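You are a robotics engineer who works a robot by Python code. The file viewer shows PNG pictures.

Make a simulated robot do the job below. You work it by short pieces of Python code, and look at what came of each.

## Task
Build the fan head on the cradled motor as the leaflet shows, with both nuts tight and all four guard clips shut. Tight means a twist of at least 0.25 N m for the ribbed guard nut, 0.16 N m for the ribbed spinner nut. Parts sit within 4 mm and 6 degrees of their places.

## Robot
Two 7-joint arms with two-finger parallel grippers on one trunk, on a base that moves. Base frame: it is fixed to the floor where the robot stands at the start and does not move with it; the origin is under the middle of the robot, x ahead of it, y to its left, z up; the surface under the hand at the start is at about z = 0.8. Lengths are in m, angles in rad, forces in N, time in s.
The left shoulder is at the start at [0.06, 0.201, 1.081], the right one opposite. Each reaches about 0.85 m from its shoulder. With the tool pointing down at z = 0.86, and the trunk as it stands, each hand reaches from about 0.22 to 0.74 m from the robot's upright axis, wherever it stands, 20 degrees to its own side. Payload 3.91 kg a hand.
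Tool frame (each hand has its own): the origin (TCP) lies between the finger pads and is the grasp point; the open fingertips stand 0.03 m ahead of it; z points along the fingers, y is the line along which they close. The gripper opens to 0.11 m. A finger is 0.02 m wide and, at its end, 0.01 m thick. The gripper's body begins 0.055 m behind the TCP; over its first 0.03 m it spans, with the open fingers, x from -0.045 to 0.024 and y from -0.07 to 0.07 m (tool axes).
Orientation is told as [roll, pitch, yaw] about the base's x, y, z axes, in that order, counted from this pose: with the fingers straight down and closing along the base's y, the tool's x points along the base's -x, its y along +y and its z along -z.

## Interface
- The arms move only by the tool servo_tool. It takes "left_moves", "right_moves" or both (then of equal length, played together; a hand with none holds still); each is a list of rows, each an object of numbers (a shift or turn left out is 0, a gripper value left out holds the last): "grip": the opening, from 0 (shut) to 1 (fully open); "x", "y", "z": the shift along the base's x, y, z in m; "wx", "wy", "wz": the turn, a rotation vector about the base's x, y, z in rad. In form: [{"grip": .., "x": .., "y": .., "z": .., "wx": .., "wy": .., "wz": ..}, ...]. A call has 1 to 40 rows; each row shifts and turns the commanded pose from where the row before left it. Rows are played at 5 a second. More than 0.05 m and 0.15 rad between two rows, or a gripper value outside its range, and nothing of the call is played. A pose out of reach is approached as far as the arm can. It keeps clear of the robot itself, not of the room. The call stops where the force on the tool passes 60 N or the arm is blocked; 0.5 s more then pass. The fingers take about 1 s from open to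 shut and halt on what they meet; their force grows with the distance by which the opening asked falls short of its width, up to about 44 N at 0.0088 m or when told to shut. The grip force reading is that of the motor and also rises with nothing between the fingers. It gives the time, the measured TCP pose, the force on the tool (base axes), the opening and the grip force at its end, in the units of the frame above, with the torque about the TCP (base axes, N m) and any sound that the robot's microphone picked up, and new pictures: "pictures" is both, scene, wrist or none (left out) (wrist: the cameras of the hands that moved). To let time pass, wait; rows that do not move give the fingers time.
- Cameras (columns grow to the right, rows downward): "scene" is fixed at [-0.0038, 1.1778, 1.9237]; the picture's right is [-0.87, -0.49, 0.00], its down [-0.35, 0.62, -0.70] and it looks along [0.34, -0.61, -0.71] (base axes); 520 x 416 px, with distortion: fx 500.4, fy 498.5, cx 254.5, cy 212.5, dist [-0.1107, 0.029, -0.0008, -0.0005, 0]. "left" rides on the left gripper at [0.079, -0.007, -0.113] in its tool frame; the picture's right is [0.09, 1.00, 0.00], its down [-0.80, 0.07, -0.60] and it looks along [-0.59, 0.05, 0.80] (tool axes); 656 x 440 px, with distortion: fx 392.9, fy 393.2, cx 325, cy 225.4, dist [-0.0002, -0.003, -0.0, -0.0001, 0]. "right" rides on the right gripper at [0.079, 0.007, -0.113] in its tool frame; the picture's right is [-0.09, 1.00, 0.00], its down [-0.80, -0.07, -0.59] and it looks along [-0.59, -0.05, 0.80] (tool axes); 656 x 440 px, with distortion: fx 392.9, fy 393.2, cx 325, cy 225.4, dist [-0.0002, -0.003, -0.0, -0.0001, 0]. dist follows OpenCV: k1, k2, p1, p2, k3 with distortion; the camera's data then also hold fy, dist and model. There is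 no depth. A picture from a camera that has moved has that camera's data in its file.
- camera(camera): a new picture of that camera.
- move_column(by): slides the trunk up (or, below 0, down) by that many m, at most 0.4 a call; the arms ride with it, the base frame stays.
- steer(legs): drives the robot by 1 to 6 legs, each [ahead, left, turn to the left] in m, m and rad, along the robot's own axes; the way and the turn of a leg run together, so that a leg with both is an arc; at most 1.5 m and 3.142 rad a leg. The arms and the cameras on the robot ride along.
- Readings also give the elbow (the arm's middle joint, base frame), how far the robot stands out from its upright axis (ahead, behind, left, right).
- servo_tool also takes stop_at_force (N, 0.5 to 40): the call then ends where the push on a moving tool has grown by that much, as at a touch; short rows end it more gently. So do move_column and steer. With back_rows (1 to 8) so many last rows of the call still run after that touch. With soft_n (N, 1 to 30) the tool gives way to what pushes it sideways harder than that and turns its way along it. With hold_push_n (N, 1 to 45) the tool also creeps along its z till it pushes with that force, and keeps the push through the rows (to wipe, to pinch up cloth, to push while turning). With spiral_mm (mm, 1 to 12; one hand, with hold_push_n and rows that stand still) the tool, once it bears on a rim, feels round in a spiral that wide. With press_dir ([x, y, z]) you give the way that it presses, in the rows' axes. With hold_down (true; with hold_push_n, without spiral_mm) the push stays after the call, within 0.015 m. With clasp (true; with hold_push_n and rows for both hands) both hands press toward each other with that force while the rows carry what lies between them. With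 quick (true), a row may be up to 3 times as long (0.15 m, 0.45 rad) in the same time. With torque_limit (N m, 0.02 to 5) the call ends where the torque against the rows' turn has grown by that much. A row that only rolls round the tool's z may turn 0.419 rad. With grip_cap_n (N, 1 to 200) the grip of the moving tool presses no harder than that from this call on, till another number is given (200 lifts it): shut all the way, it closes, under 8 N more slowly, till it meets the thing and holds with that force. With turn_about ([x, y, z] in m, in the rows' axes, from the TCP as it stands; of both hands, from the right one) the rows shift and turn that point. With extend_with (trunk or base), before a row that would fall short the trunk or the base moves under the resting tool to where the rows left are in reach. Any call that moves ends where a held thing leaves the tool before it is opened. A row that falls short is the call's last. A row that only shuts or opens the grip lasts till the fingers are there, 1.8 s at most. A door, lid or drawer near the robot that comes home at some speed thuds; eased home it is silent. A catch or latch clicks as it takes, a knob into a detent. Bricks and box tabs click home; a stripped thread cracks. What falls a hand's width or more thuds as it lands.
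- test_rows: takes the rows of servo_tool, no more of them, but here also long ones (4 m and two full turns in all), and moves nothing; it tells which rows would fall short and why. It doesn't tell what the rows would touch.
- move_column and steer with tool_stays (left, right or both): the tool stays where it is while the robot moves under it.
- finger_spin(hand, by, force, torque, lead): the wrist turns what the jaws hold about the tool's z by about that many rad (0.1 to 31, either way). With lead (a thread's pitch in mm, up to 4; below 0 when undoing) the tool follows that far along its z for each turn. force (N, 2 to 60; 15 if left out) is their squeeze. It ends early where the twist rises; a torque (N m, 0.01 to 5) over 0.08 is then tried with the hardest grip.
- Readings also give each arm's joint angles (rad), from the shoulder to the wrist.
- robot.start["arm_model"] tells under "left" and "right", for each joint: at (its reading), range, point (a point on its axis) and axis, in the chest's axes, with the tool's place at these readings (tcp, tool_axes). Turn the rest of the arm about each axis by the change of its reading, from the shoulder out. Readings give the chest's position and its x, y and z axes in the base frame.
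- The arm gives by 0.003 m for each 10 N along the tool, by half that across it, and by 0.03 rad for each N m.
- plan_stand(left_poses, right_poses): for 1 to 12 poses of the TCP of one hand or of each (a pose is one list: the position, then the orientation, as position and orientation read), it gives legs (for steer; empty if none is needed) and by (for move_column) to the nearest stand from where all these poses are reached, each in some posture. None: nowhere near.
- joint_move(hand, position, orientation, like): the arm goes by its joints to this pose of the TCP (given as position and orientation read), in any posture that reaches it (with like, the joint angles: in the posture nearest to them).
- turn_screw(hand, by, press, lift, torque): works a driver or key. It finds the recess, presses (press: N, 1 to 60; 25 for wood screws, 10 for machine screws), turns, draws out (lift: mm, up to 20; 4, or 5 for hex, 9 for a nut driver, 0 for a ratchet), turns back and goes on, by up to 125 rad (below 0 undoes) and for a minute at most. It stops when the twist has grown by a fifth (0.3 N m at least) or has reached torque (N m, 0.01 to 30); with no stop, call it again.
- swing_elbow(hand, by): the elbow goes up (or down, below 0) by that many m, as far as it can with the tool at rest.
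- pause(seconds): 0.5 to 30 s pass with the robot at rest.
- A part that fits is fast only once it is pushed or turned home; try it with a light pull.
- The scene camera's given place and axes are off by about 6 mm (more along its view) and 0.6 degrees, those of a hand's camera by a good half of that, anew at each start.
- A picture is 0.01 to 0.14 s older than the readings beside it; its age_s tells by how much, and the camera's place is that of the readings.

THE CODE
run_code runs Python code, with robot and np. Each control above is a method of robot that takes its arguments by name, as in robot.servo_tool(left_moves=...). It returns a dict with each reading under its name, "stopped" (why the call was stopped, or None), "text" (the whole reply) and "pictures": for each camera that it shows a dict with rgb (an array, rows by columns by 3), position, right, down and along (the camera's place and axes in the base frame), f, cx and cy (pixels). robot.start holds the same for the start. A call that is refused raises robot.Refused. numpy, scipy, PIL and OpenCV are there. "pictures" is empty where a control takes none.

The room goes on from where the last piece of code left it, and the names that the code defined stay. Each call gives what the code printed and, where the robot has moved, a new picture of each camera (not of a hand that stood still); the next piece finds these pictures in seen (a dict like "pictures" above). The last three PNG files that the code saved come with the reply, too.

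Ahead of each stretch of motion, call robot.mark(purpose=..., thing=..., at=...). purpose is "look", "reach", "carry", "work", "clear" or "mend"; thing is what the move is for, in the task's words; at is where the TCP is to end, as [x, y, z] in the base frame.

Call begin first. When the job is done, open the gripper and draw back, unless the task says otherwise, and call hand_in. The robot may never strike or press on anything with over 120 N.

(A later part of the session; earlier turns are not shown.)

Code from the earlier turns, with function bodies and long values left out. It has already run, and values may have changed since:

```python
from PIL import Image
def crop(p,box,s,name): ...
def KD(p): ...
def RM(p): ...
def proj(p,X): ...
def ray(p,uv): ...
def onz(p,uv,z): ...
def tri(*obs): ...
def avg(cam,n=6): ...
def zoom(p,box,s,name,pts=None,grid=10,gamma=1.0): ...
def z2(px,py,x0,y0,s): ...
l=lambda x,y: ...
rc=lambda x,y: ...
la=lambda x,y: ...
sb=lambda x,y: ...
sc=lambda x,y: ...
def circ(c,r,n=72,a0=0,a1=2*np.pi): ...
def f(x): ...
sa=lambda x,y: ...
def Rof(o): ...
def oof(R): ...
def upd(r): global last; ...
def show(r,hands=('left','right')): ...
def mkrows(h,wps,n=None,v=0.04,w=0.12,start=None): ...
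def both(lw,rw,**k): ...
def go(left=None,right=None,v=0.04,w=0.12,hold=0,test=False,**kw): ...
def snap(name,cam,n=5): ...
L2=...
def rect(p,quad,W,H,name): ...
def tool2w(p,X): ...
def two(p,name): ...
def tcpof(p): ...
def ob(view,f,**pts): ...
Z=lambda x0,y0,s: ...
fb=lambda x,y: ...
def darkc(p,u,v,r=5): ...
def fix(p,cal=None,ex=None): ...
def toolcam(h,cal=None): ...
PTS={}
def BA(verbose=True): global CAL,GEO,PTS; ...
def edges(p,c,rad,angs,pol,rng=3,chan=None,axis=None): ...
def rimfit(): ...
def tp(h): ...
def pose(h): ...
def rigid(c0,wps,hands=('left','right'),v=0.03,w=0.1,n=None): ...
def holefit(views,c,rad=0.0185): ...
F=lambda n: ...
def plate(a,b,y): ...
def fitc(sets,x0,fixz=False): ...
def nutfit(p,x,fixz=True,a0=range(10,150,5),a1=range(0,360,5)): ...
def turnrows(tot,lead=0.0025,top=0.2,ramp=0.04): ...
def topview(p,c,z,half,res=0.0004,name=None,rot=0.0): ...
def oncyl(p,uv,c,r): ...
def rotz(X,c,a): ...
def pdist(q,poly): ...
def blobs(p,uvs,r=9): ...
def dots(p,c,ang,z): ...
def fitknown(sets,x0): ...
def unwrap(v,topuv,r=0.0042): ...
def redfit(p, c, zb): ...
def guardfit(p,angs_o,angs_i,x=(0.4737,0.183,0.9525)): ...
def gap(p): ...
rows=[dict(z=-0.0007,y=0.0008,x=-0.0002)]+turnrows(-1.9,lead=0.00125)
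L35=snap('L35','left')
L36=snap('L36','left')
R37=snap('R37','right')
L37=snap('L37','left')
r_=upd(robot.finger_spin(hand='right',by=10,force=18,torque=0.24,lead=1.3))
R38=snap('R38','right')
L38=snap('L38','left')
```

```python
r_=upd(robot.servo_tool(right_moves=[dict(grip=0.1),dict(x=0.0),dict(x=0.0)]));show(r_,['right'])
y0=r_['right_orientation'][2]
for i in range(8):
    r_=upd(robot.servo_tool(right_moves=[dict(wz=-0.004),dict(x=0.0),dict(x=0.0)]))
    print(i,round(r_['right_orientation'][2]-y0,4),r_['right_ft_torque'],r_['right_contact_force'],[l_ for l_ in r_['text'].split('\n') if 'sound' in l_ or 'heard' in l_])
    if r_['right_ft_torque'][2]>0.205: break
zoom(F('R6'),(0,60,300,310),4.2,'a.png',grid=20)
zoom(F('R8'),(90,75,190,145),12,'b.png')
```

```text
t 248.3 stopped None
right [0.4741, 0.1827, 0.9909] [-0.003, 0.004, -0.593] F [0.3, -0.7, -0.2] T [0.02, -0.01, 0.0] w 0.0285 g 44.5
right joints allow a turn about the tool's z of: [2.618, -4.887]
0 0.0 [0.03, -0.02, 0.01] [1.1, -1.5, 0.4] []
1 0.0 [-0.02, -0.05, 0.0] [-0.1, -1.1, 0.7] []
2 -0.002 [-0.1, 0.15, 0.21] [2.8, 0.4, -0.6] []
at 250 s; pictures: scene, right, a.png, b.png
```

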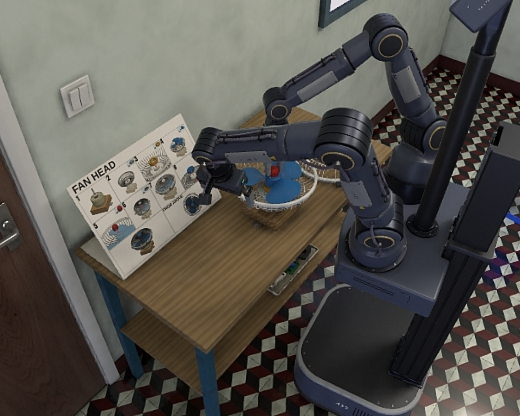

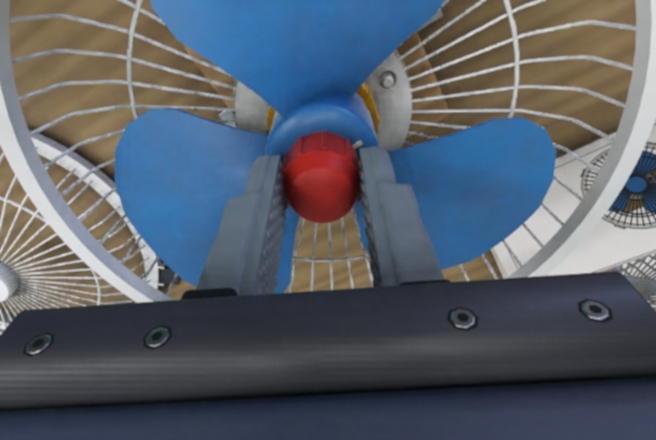

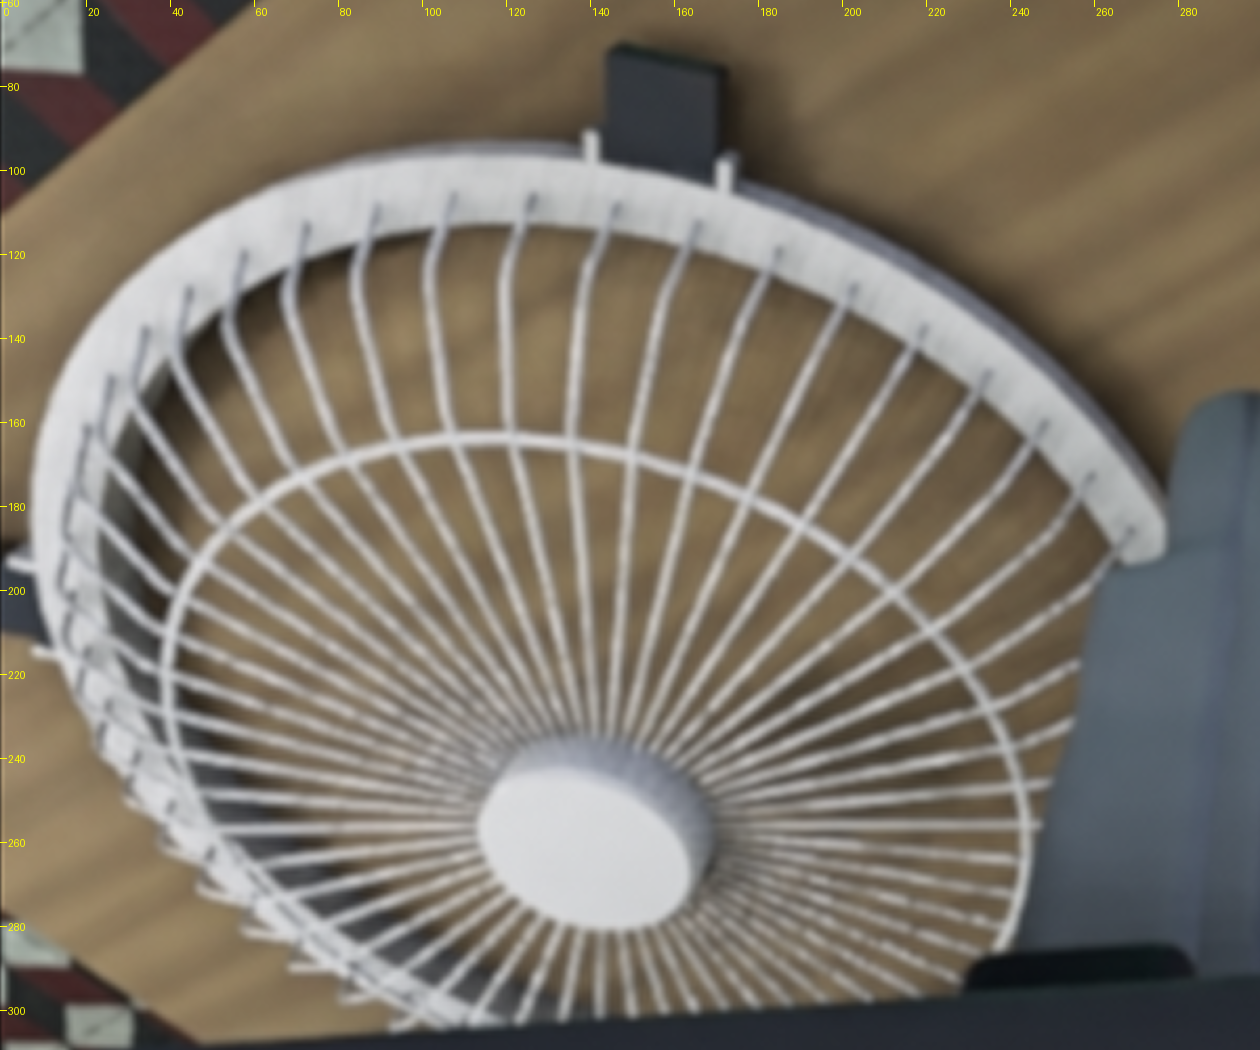

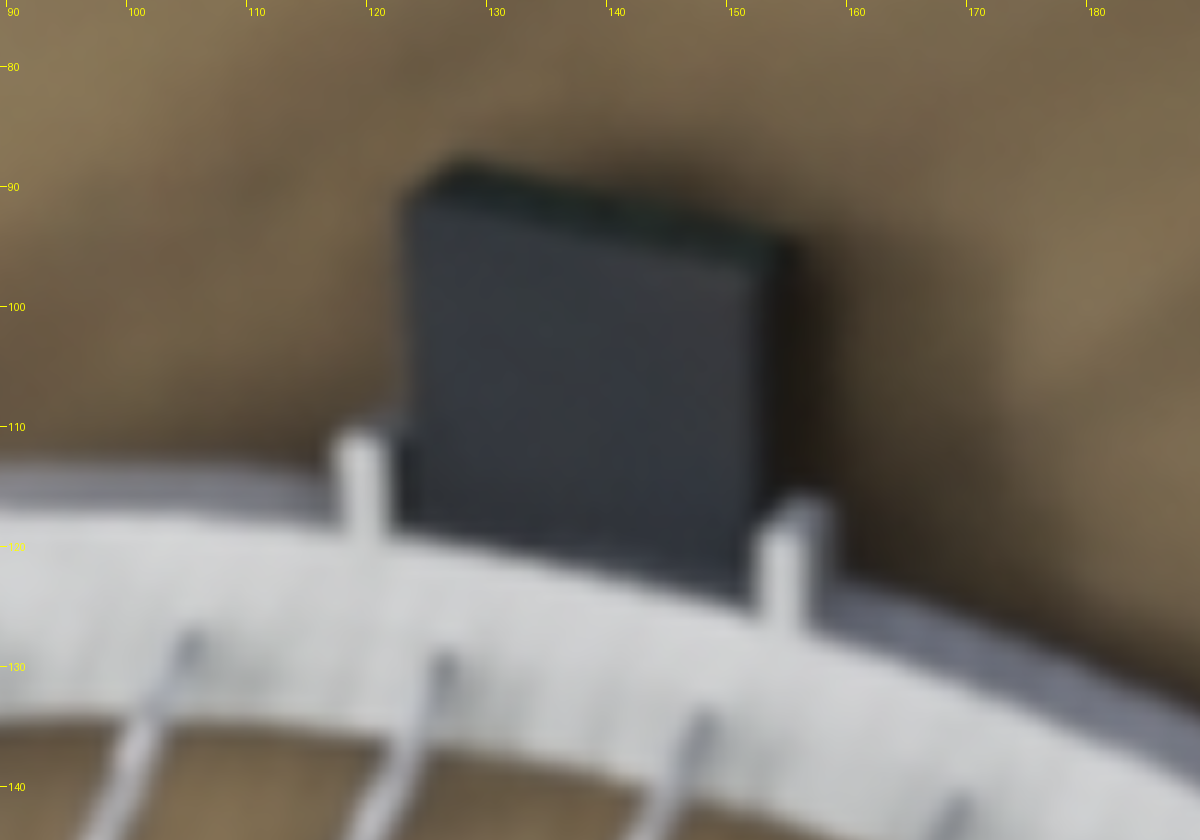

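```python
W=(1,1,1)
x=np.array([0.4134,-0.1415,0.8612,0.023])
for it in range(3):
    sets=[(F('R0'),edges(F('R0'),x[:3],x[3],range(0,360,12),1,3,W),0),(F('R1'),edges(F('R1'),x[:3],x[3],range(0,360,12),1,3,W),0),(F('R6'),edges(F('R6'),x[:3],x[3],range(0,360,12),1,4,W),0),(F('R7'),edges(F('R7'),x[:3],x[3],range(0,360,12),1,4,W),0)]
    x,sd,md=fitc(sets,x)
print('boss',x,sd,md);FB=x
y=np.array([x[0],x[1],0.814,0.135,0.123])
for it in range(3):
    sets=[(F('R0'),edges(F('R0'),y[:3],y[3],list(range(-40,25,4))+list(range(50,100,4))+list(range(-100,-65,4)),1,4,W),0),(F('R6'),edges(F('R6'),y[:3],y[3],list(range(140,205,4))+list(range(80,115,4)),1,4,W),0),(F('R6'),edges(F('R6'),y[:3],y[4],range(90,160,4),-1,4,W),1),(F('R2'),edges(F('R2'),y[:3],y[3],list(range(-10,25,4))+list(range(50,110,4)),1,4,W),0)]
    y,sd,md=fitc(sets,y)
print('rim',y,sd,md);FR=y
z8=Z(90,75,12);z6=Z(0,60,4.2)
for z in(0.812,0.815):
    q=onz(F('R8'),[z8(405,200),z8(765,268),z8(360,435),z8(785,525),z8(415,530),z8(750,605)],z);d=q[:,:2]-y[:2];print(z,np.linalg.norm(d,axis=1),np.degrees(np.arctan2(d[:,1],d[:,0])))
for n in('clipA','clipB'):d=PTS[n][:2]-y[:2];print(n,np.linalg.norm(d),np.degrees(np.arctan2(d[1],d[0])))
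print('boss base',oncyl(F('R6'),z6(610,735),x,x[3]),oncyl(F('R6'),z6(690,775),x,x[3]),'top',oncyl(F('R6'),z6(590,775),x,x[3]))
print('skirt',oncyl(F('R8'),z8(150,463),y,y[3]),oncyl(F('R8'),z8(150,512),y,y[3]))
zoom(F('R6'),(0,60,300,310),4.2,'a.png',grid=20,pts=proj(F('R6'),np.r_[circ(x[:3],x[3],24),circ(y[:3],y[3]),circ(y[:3],y[4]),circ([y[0],y[1],0.801],y[3])]))
Image.fromarray(L2['rgb'][0:75,180:430][::-1,::-1]).resize((1500,450),Image.BICUBIC).save('b.png')
```

```text
boss [ 0.4146 -0.1423  0.8582  0.0222] 1.5094122733172692 0.8144322807117355
rim [ 0.4144 -0.1419  0.8156  0.1302  0.1239] 0.5595050703435692 0.2111129909257714
0.812 [0.1493 0.1505 0.1348 0.1353 0.1294 0.1296] [129.1665 121.629  130.8584 120.6758 129.7987 121.339 ]
0.815 [0.1505 0.1518 0.1361 0.1368 0.1308 0.1311] [128.6718 121.2835 130.2764 120.3133 129.2159 120.9457]
clipA 0.13999311506935716 36.08335541746153
clipB 0.14035627986547045 -53.918420555335494
boss base (np.float64(0.8467510358715473), np.float64(124.73381216857119)) (np.float64(0.846424411229415), np.float64(78.04943346038937)) top (np.float64(0.8596678491959301), np.float64(123.0422718029738))
skirt (np.float64(0.8081962468943877), np.float64(137.1425548455972)) (np.float64(0.815637677378801), np.float64(135.68942160046527))
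at 250 s; pictures: a.png, b.png
```

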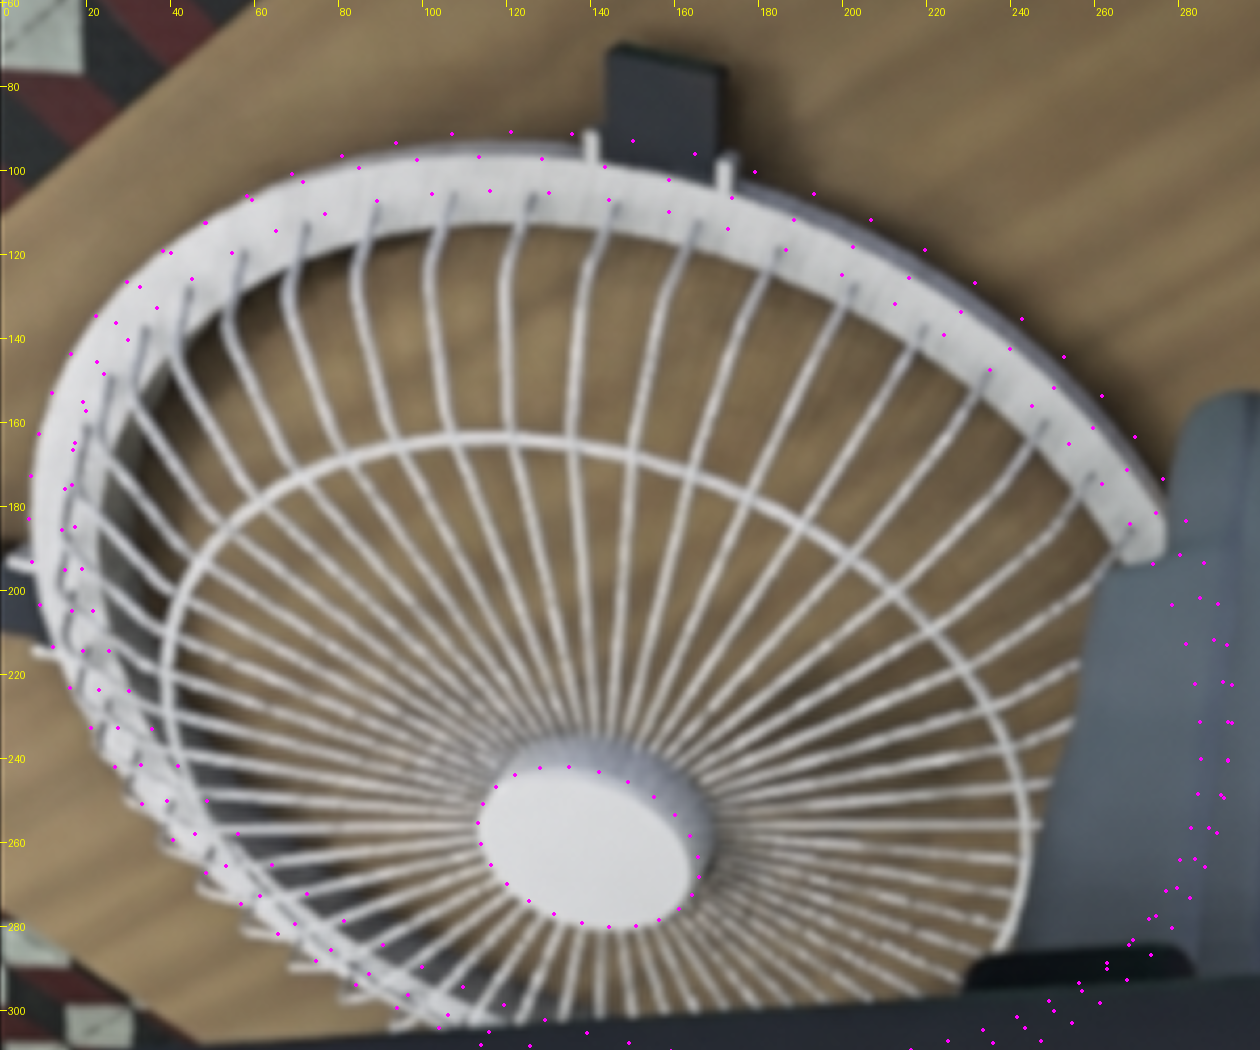

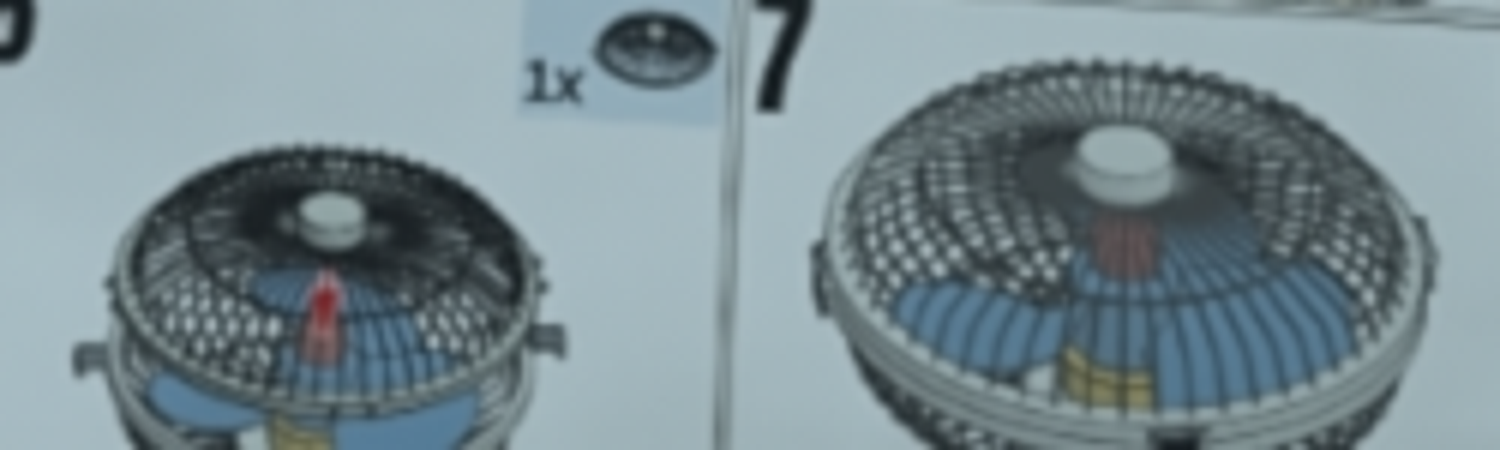

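```python
robot.mark(purpose='clear',thing='ribbed spinner nut',at=[0.474,0.183,1.03])
r_=upd(robot.servo_tool(right_moves=[dict(grip=0.075/0.11)]));show(r_,['right'])
p,o=tp('right')
robot.mark(purpose='reach',thing='front guard',at=[0.4144,-0.142,0.88])
rw=[([p[0],p[1],1.025],None,None),([p[0]-0.008,p[1]-0.04,1.045],[0,0,-0.52],None),([0.435,-0.03,1.025],[0,0,-0.3],None),([0.416,-0.132,0.955],[0,0,-0.16],None),([0.4144,-0.142,0.905],[0,0,-0.15],None)]
t=go(right=rw,test=True,v=0.035)
if 'short' not in t and r_['right_gripper_width']>0.045:
    go(right=rw,v=0.035)
    R40=snap('R40','right');p,o=tp('right');f=F('R40');x=np.array([0.4144,-0.142,0.860,0.0222])
    for it in range(3): x,sd,md=fitc([(f,edges(f,x[:3],x[3],range(0,360,8),1,6,W),0)],x,fixz=True)
    print(p,o,x,sd,x[:3]-p)
    zoom(f,(240,80,400,240),6,'a.png',pts=proj(f,np.r_[circ(x[:3],x[3],24),circ([x[0],x[1],0.847],x[3],24)]))
```

```text
t 251.6 stopped None
right [0.4739, 0.1823, 0.9914] [0.0, 0.007, -0.601] F [-0.1, -0.5, -0.1] T [-0.02, 0.0, -0.03] w 0.0745 g 0.1
right joints allow a turn about the tool's z of: [2.618, -4.887]
14 every row is in reach
t 254.8 stopped None
right [0.4135, -0.1408, 0.9043] [0.004, 0.001, -0.152] F [0.1, 0.5, 0.6] T [0.02, -0.04, 0.0] w 0.0745 g 0.0
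right joints allow a turn about the tool's z of: [4.189, -3.665]
[ 0.416  -0.1414  0.9045] [ 0.005  -0.0011 -0.1499] [ 0.4152 -0.1424  0.86    0.0218] 0.4587380429833359 [-0.0008 -0.0009 -0.0445]
at 255 s; pictures: scene, right, a.png
```

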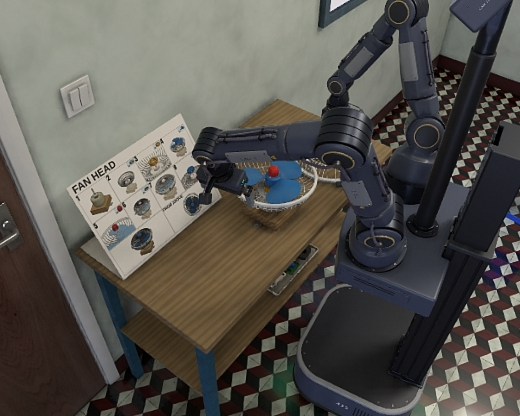

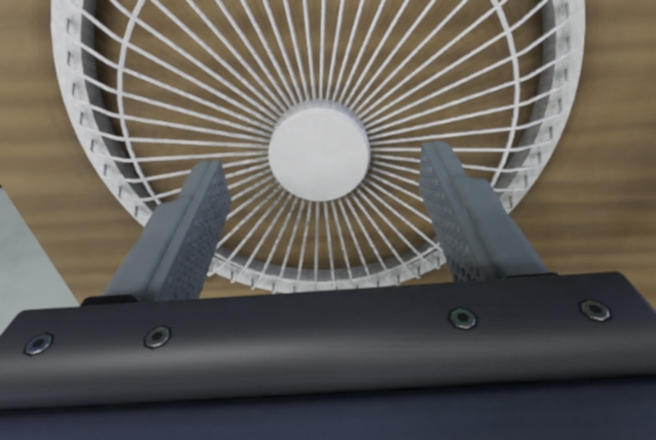

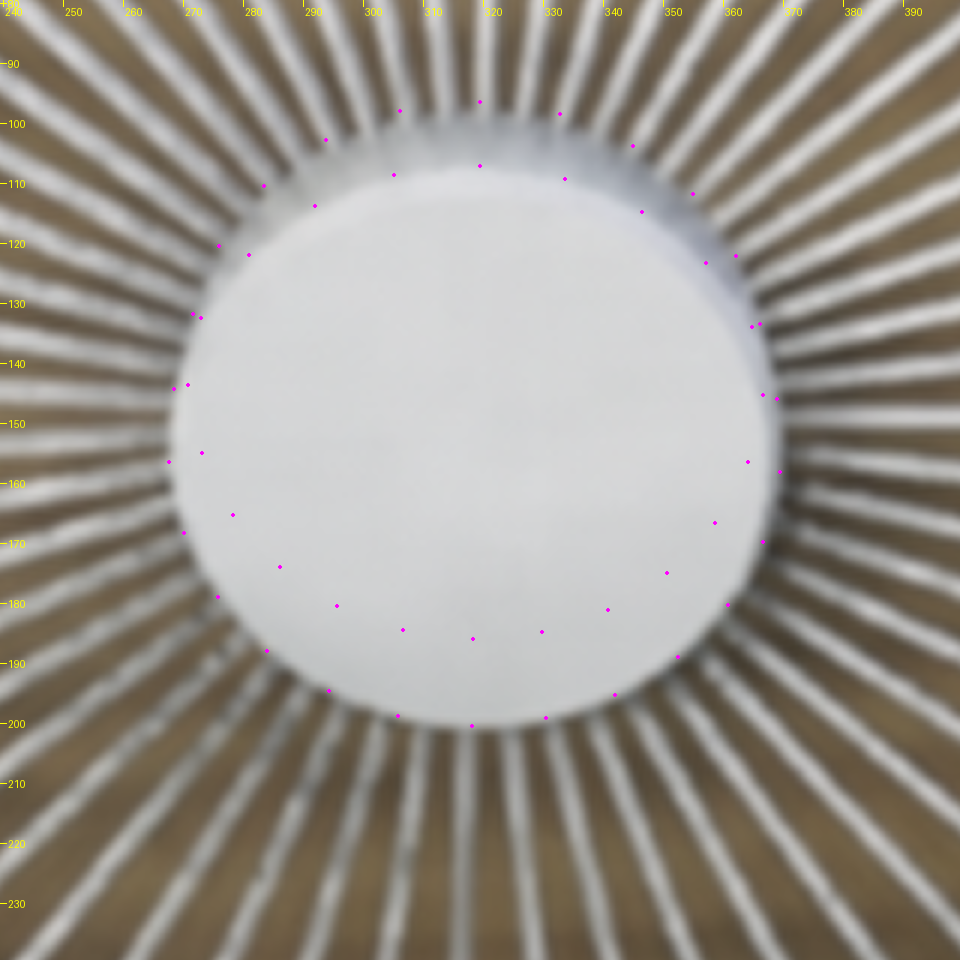

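```python
def bossfit(f,c,z):
    x=np.array([c[0],c[1],z,0.0218]);a=np.degrees(oof(tcpof(f)[1])[2])
    for it in range(3): x,sd,md=fitc([(f,edges(f,x[:3],x[3],list(np.arange(a-55,a+56,6))+list(np.arange(a+125,a+236,6)),1,5,W),0)],x,fixz=True)
    return x,sd
rows=[dict(x=-0.0004,y=-0.0008,z=-0.005,wx=-0.003)]+[dict(z=-0.005)]*3+[dict(z=-0.004)]
r_=upd(robot.servo_tool(right_moves=rows,stop_at_force=3));show(r_,['right'])
R41=snap('R41','right');p,o=tp('right');x,sd=bossfit(F('R41'),p,0.860);print(p,o,x,sd,x[:3]-p)
if abs(r_['right_contact_force'][2])<2 and np.linalg.norm((x[:3]-p)[:2])<0.003 and p[2]<0.884:
    r_=upd(robot.servo_tool(right_moves=[dict(grip=0.2)]));show(r_,['right'])
    R42=snap('R42','right');p,o=tp('right');x,sd=bossfit(F('R42'),p,0.860);print(p,o,x,sd,x[:3]-p)
```

```text
t 256.8 stopped None
right [0.4112, -0.1418, 0.8788] [0.004, -0.001, -0.152] F [-0.3, 0.3, -0.4] T [-0.04, 0.02, 0.04] w 0.0745 g 0.0
right joints allow a turn about the tool's z of: [4.189, -3.84]
[ 0.4132 -0.1423  0.8806] [ 0.0046 -0.0017 -0.1522] [ 0.4159 -0.1425  0.86    0.0222] 0.5612537061403959 [ 0.0027 -0.0002 -0.0206]
t 258.1 stopped None
right [0.4114, -0.1416, 0.8793] [0.004, 0.003, -0.152] F [-0.4, -0.3, 4.4] T [0.52, -0.15, 0.09] w 0.0432 g 43.7
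right joints allow a turn about the tool's z of: [4.189, -3.84]
[ 0.413  -0.1402  0.8802] [ 0.0055  0.0018 -0.1516] [ 0.4151 -0.1403  0.86    0.022 ] 0.4498493023369075 [ 0.002  -0.0002 -0.0202]
at 258 s; pictures: scene, right
```

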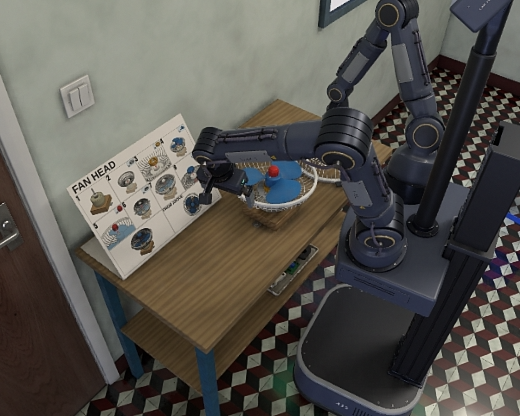

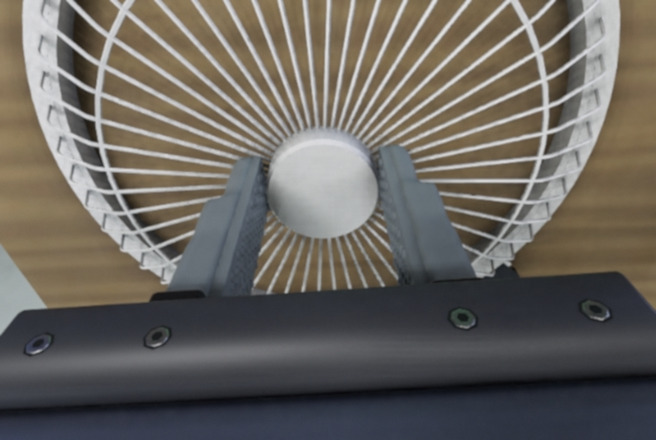

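```python
M=np.array([0.4742,0.1828]);T=M-[0.002,-0.0002];yw=-0.142
rw=[([0.413,-0.141,0.93],[0.003,0,-0.15],None),([0.416,-0.125,1.04],None,None),([0.432,-0.04,1.085],None,None),([0.462,0.12,1.085],[0.003,0,yw],None),([T[0],T[1]-0.003,1.072],None,None),([T[0],T[1],1.046],None,None)]
t=go(right=rw,test=True,v=0.028)
if 'short' not in t:
    robot.mark(purpose='carry',thing='front guard',at=[T[0],T[1],1.025])
    go(right=rw,v=0.028)
    R43=snap('R43','right');L43=snap('L43','left');p,o=tp('right');x,sd=bossfit(F('R43'),p,p[2]-0.0202);print(p,o,x,sd,x[:3]-p)
    zoom(R43,(0,0,656,300),2.3,'a.png',grid=20);zoom(L43,(130,110,480,290),4,'b.png')
```

```text
20 every row is in reach
t 263.3 stopped None
right [0.4713, 0.1819, 1.044] [0.0, 0.0, -0.145] F [-0.6, 0.4, -1.7] T [0.0, -0.04, 0.02] w 0.0431 g 43.9
right joints allow a turn about the tool's z of: [2.967, -4.363]
[0.4728 0.1827 1.0455] [-0.0005 -0.0014 -0.1441] [0.475  0.1823 1.0253 0.022 ] 0.3317233123364413 [ 0.0021 -0.0003 -0.0202]
at 263 s; pictures: scene, right, a.png, b.png
```

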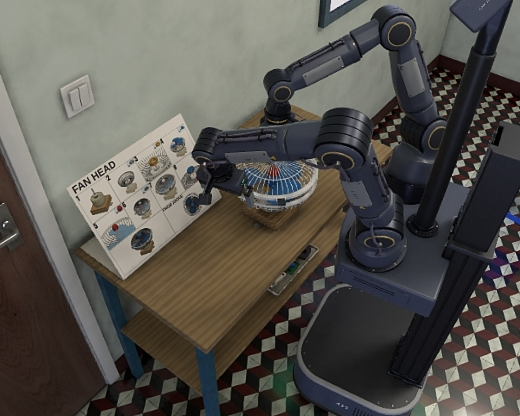

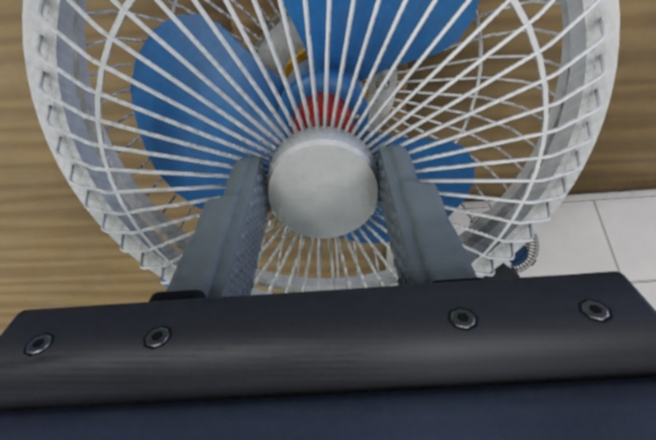

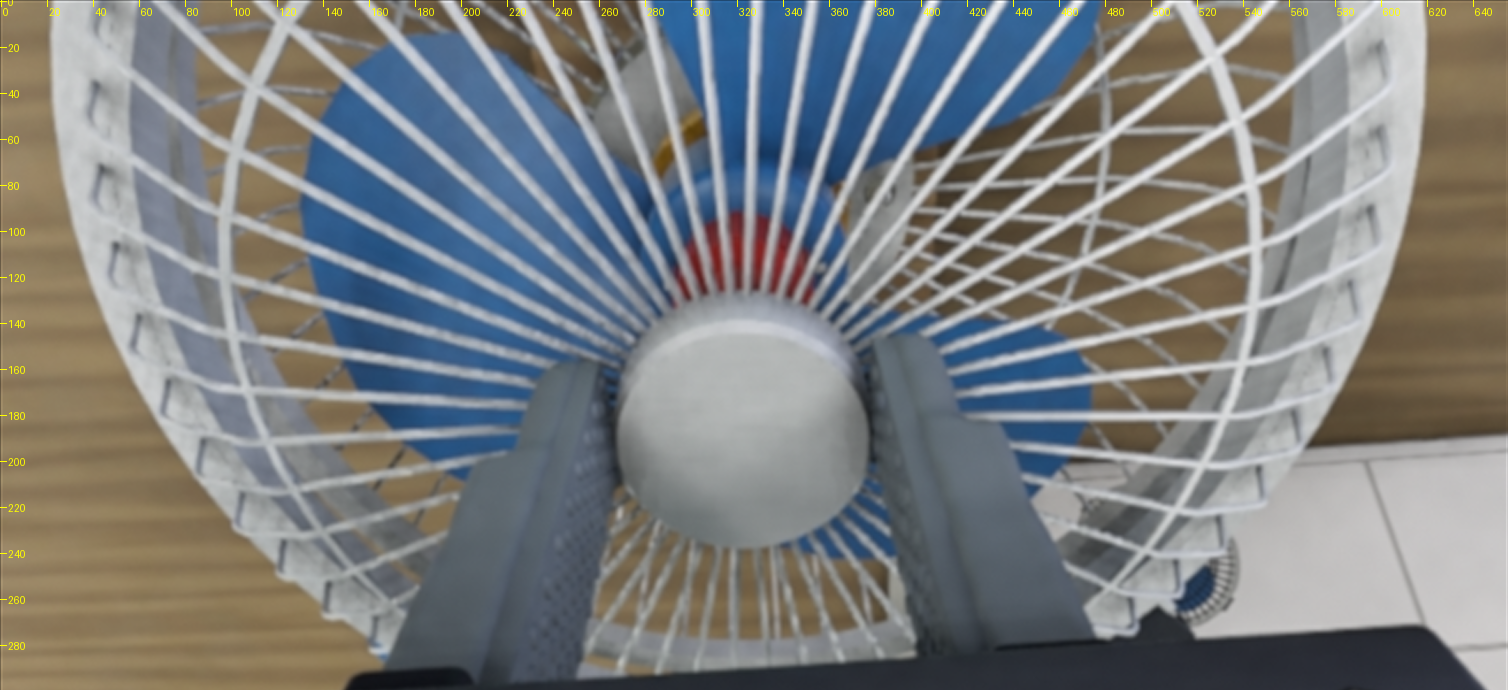

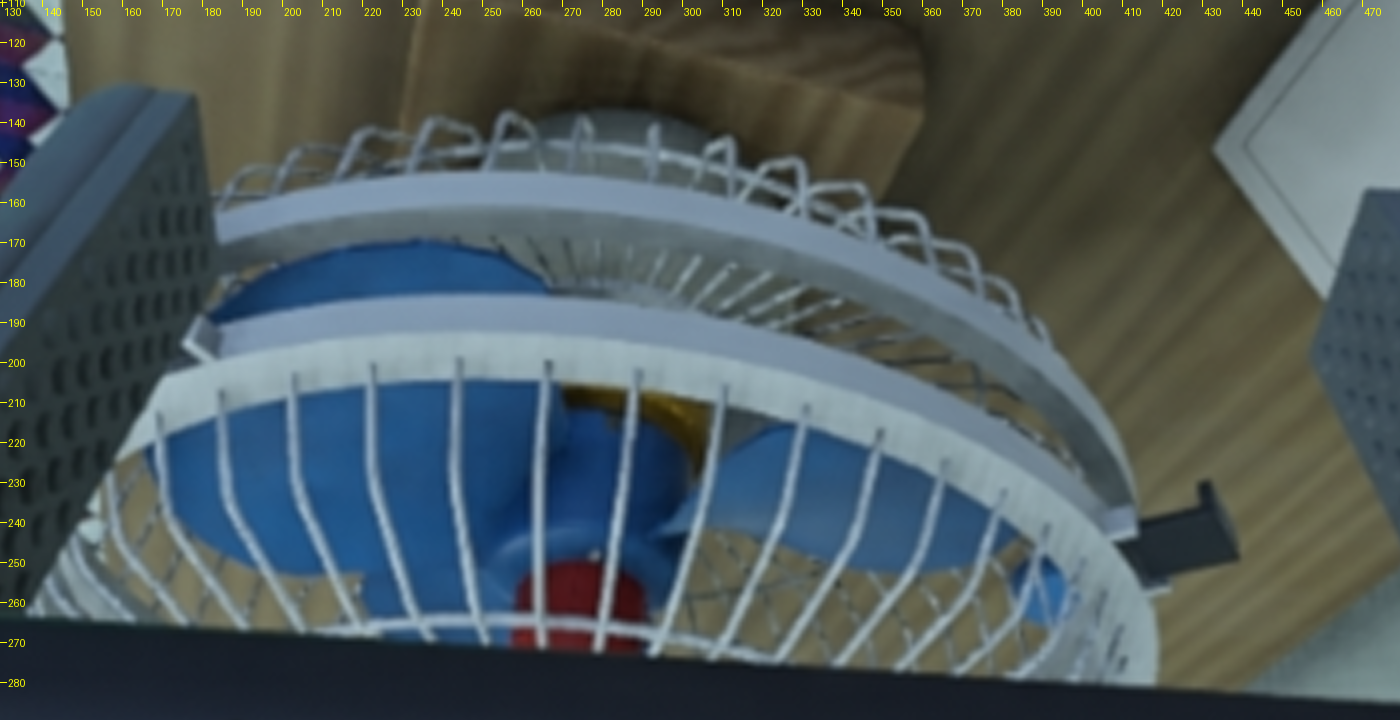

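```python
fR43,fL43=F('R43'),F('L43')
def fk(spec,x,n=3,fixz=False):
    x=np.array(x,float)
    for it in range(n):
        sets=[(p,edges(p,x+[0,0,dz],r,an,pol,rg,ch),r,dz) for p,r,dz,an,pol,rg,ch in spec]
        x,sd,md=fitknown(sets,x)
    return x,round(sd,2),round(md,2),[len(s[1]) for s in sets]
fr=fk([(fR43,0.1302,0,list(range(45,104,2))+list(range(-120,-60,2)),1,5,None)],[0.475,0.1823,0.981]);print('front, right cam',fr)
rr=fk([(fR43,0.1223,-0.007,list(np.arange(45,104,1.0))+list(np.arange(-120,-60,1.0)),-1,4,None)],[0.4742,0.1828,0.953]);print('rear, right cam',rr)
fl=fk([(fL43,0.1302,-0.007,range(55,118,2),1,3,None),(fL43,0.1302,0,range(-5,20,2),1,3,None)],[0.475,0.1823,0.981]);print('front, left cam',fl)
rl=fk([(F('L38'),0.1302,-0.007,range(55,118,2),1,3,None),(F('L38'),0.1302,0,range(-10,20,2),1,3,None)],[0.4742,0.1828,0.953]);print('rear, left cam',rl, tcpof(L38)[0],tcpof(L43)[0])
zoom(fR43,(0,0,656,300),2.3,'a.png',grid=20,pts=proj(fR43,np.r_[circ(fr[0],0.1302),circ(rr[0]-[0,0,0.007],0.1223)]))
zoom(fL43,(130,110,480,290),4,'b.png',pts=proj(fL43,np.r_[circ(fl[0],0.1302),circ(rl[0],0.1302)]))
```

```text
front, right cam (array([0.4764, 0.1815, 0.9802]), np.float64(0.65), np.float64(0.1), [59])
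rear, right cam (array([0.4741, 0.1832, 0.9525]), np.float64(0.8), np.float64(0.12), [97])
front, left cam (array([0.4747, 0.1844, 0.9809]), np.float64(0.49), np.float64(0.1), [32, 5])
rear, left cam (array([0.4729, 0.1851, 0.954 ]), np.float64(0.51), np.float64(0.14), [30, 15]) [0.4881 0.4093 1.0591] [0.4885 0.4101 1.0602]
at 263 s; pictures: a.png, b.png
```

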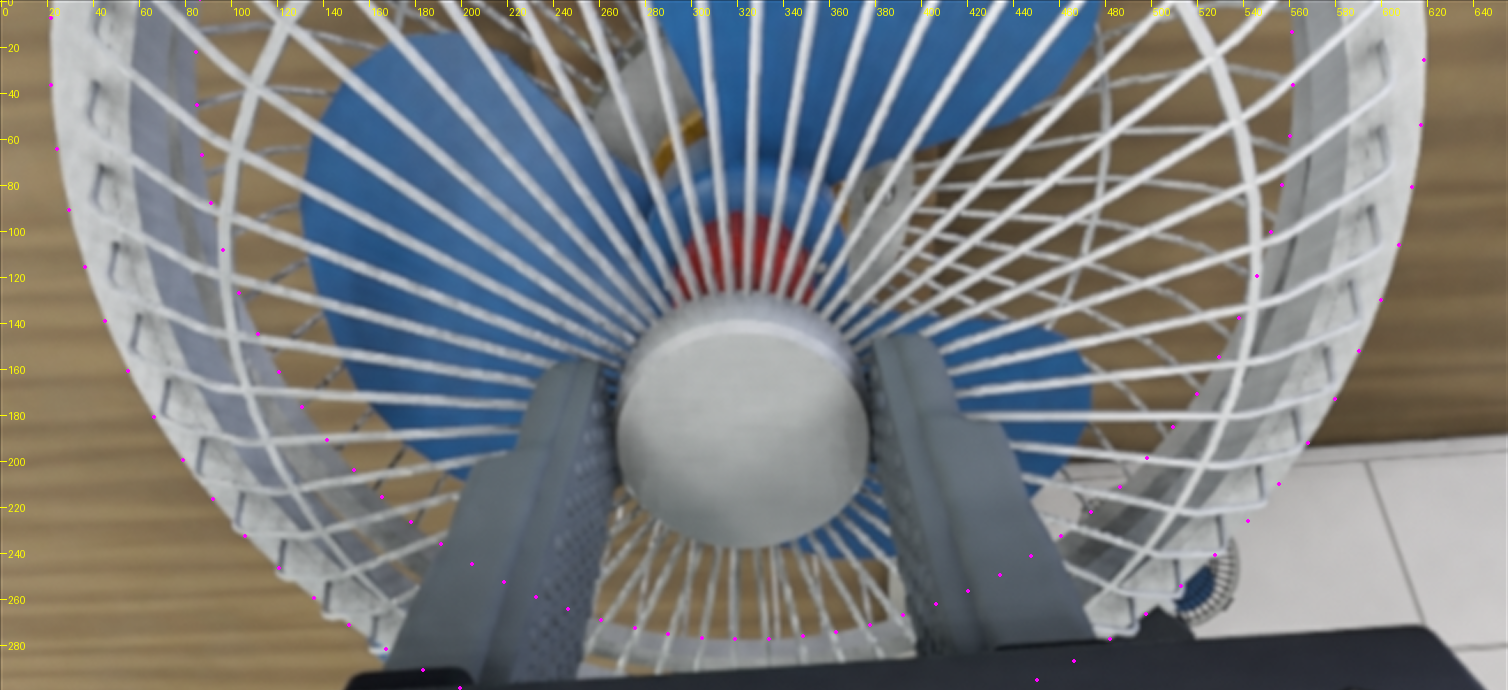

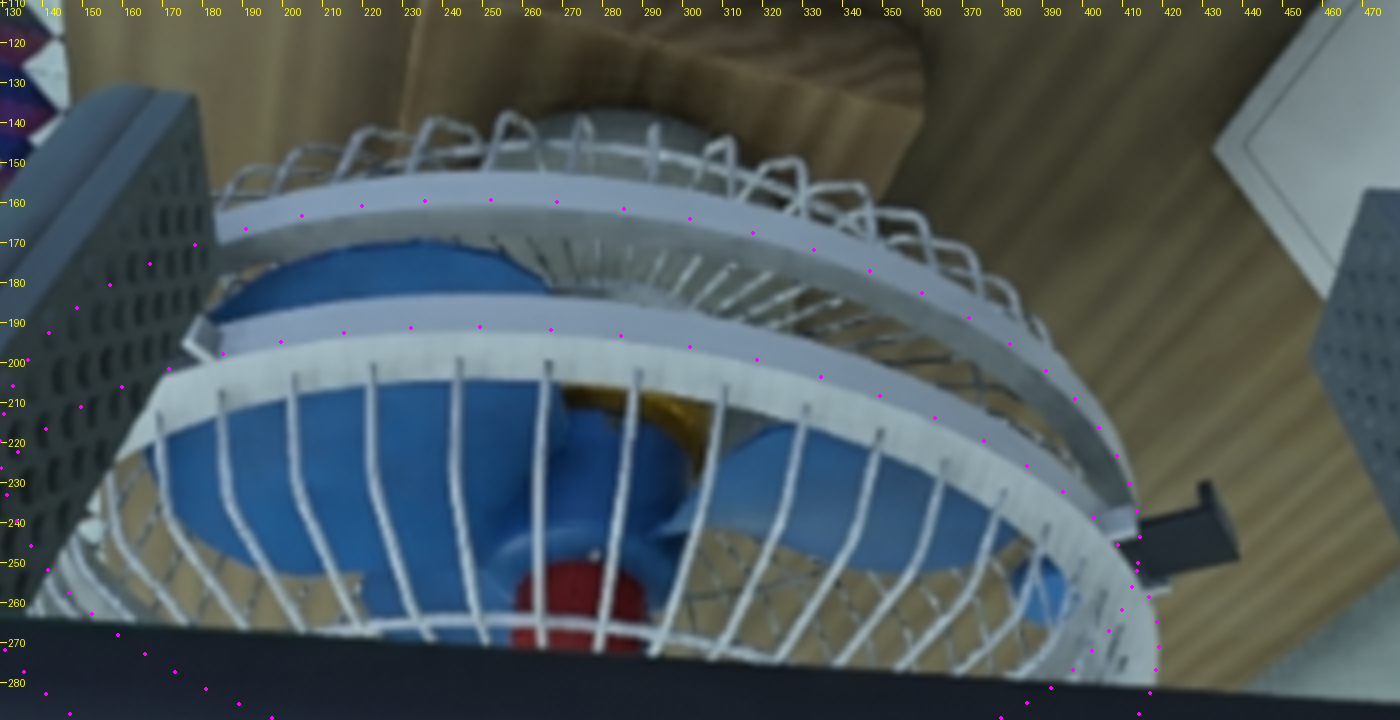

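```python
rows=[dict(x=-0.0018,y=0.0015,z=-0.003,wx=0.003)]+[dict(z=-0.003)]*7
r_=upd(robot.servo_tool(right_moves=rows,stop_at_force=7));show(r_,['right'])
R44=snap('R44','right');L44=snap('L44','left');p,o=tp('right');print(p,o)
fR44,fL44=F('R44'),F('L44')
fr=fk([(fR44,0.1302,0,list(range(45,104,2))+list(range(-120,-60,2)),1,5,None)],p+[0.0036,-0.0012,-0.0653]);print('front, right cam',fr)
zoom(L44,(130,110,480,290),4,'b.png')
```

```text
t 265.7 stopped stopped in row 8 (right hand): the force on the tool changed by as much as was asked; the commanded pose now lies on the row's line, as far along as the tool got
right [0.4709, 0.1831, 1.0253] [0.003, 0.0, -0.144] F [-0.8, -0.7, 0.6] T [0.28, 0.04, -0.1] w 0.0431 g 44.0
right joints allow a turn about the tool's z of: [2.967, -4.363] | stopped in row 8 (right hand): the force on the tool changed by as much as was asked; the commanded pose now lies on the row's line, as far along as the tool got
[0.471  0.1844 1.026 ] [ 0.0053 -0.0028 -0.1453]
front, right cam (array([0.4744, 0.1842, 0.9606]), np.float64(0.79), np.float64(0.06), [59])
at 266 s; pictures: scene, right, b.png
```

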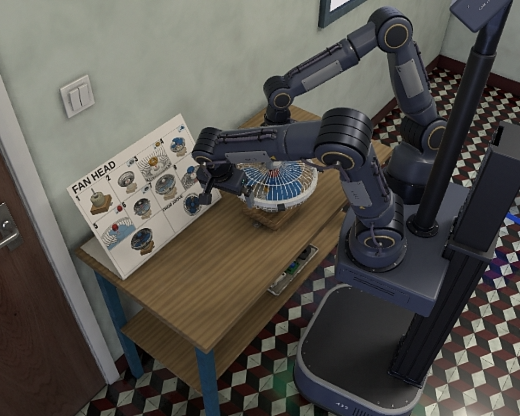

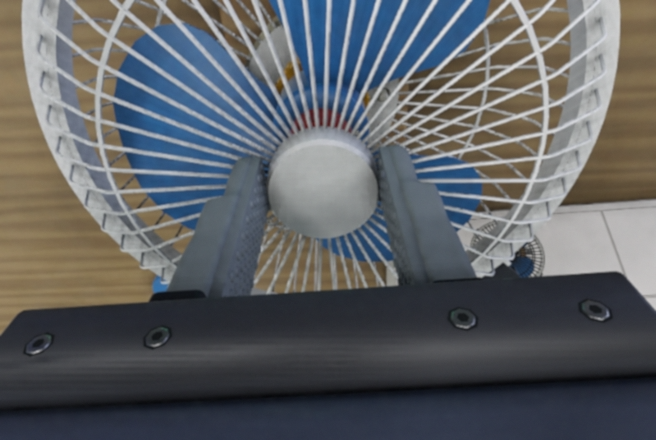

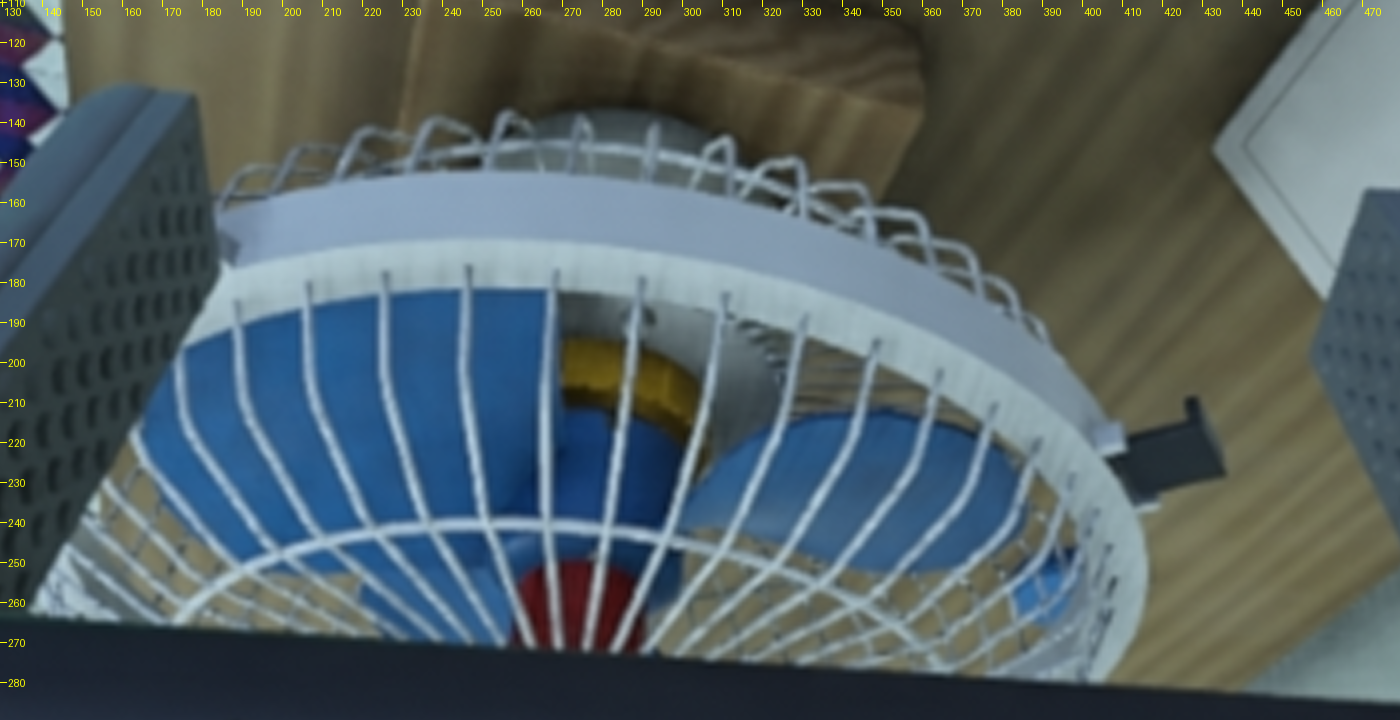

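```python
M=np.array([0.4742,0.1832]);z4=Z(130,110,4)
cl=fk([(fL44,0.1302,-0.016,range(55,118,2),1,3,None),(fL44,0.1302,0,range(-5,20,2),1,3,None)],[0.474,0.184,0.961]);print(cl)
for z in(0.957,0.959,0.961):
    q=onz(fL44,[z4(1200,423),z4(1226,474),z4(1124,447),z4(1158,503)],z)[:,:2]-cl[0][:2];print(z,np.linalg.norm(q,axis=1),np.degrees(np.arctan2(q[:,1],q[:,0])))
TH=0.30
def clippose(phi,r,z,side,c=None,th=None,tang=0.0):
    c=M if c is None else c;th=TH if th is None else th
    e=np.array([np.cos(phi),np.sin(phi),0]);t=np.array([-np.sin(phi),np.cos(phi),0])
    zt=-np.sin(th)*e-np.cos(th)*np.array([0,0,1.]);xt=side*t;yt=np.cross(zt,xt);R=np.c_[xt,yt,zt]
    corner=np.array([c[0],c[1],z])+r*e+tang*t
    return corner-R@np.array([0,-side*0.0067,0.0273]),oof(R)
PH=np.radians([36.2,126.2,216.2,306.2])
def wp(phi,r,z,side,g=None):
    p,o=clippose(phi,r,z,side);return (p,o,g)
go(left=[wp(PH[0]+0.3,0.165,1.005,1,0),wp(PH[0],0.146,0.975,1,0),wp(PH[0],0.138,0.945,1),wp(PH[0],0.17,0.97,1),wp(PH[0]+0.78,0.175,0.99,1),wp(PH[1],0.146,0.975,1),wp(PH[1],0.138,0.945,1)],test=True)
```

```text
(array([0.4732, 0.1859, 0.964 ]), np.float64(0.57), np.float64(0.12), [31, 13])
0.957 [0.1489 0.1496 0.1328 0.1345] [38.3246 30.5631 37.7824 27.7419]
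0.959 [0.1495 0.1498 0.1336 0.1348] [39.4198 31.7631 39.0169 29.113 ]
0.961 [0.1502 0.1501 0.1345 0.1351] [40.505  32.9586 40.2361 30.478 ]
Traceback (most recent call last):
  File "code71", line 16, in <module>
    go(left=[wp(PH[0]+0.3,0.165,1.005,1,0),wp(PH[0],0.146,0.975,1,0),wp(PH[0],0.138,0.945,1),wp(PH[0],0.17,0.97,1),wp(PH[0]+0.78,0.175,0.99,1),wp(PH[1],0.146,0.975,1),wp(PH[1],0.138,0.945,1)],test=True)
    ~~^^^^^^^^^^^^^^^^^^^^^^^^^^^^^^^^^^^^^^^^^^^^^^^^^^^^^^^^^^^^^^^^^^^^^^^^^^^^^^^^^^^^^^^^^^^^^^^^^^^^^^^^^^^^^^^^^^^^^^^^^^^^^^^^^^^^^^^^^^^^^^^^^^^^^^^^^^^^^^^^^^^^^^^^^^^^^^^^^^^^^^^^^^^^^^^^^^^^
  File "code7", line 52, in go
    t=robot.test_rows(**a)['text'];print(len(list(a.values())[0]),t);return t
      ~~~~~~~~~~~~~~~^^^^^
Refused: the rows must be a list of 1 to 40 entries
at 266 s; pictures: none, as the robot has not moved
```

```python
t1=go(left=[wp(PH[0]+0.35,0.175,1.005,1,0),wp(PH[0],0.146,0.975,1,0),wp(PH[0],0.138,0.945,1)],test=True)
t2=go(left=[wp(PH[0]+0.78,0.175,0.99,1),wp(PH[1],0.146,0.975,1),wp(PH[1],0.138,0.945,1)],test=True)
if 'short' not in t1+t2:
    robot.mark(purpose='work',thing='front guard',at=[0.471,0.184,1.024])
    r_=upd(robot.servo_tool(right_moves=[dict(z=-0.0015,wx=-0.003),dict(z=-0.0015),dict(x=0.0),dict(x=0.0)]));show(r_,['right'])
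    robot.mark(purpose='reach',thing='guard clip',at=wp(PH[0],0.146,0.975,1)[0].tolist())
    go(left=[wp(PH[0]+0.35,0.18,1.01,1,0),wp(PH[0]+0.03,0.15,0.99,1,0),wp(PH[0],0.146,0.975,1,0)],v=0.025,w=0.1,hold=1,grip_cap_n=20)
    L45=snap('L45','left');print(tp('left'),wp(PH[0],0.146,0.975,1))
    zoom(L45,(220,70,440,240),6,'a.png',gamma=0.7)
```

```text
22 every row is in reach
21 every row is in reach
t 266.6 stopped None
right [0.4704, 0.1828, 1.0253] [0.003, 0.0, -0.144] F [0.6, 1.0, 6.0] T [0.08, 0.05, -0.03] w 0.0431 g 43.6
right joints allow a turn about the tool's z of: [2.967, -4.363]
t 271.5 stopped None
left [0.6062, 0.2774, 0.9971] [-0.302, 0.004, -0.941] F [0.3, -0.1, 0.1] T [0.02, 0.01, 0.03] w 0.0179 g 0.0
left joints allow a turn about the tool's z of: [2.618, -4.189]
(array([0.6051, 0.2786, 0.9983]), array([-0.3032,  0.0046, -0.9429])) (array([0.6037, 0.278 , 0.9991]), array([-0.3  , -0.   , -0.939]), None)
at 272 s; pictures: scene, left, a.png
```

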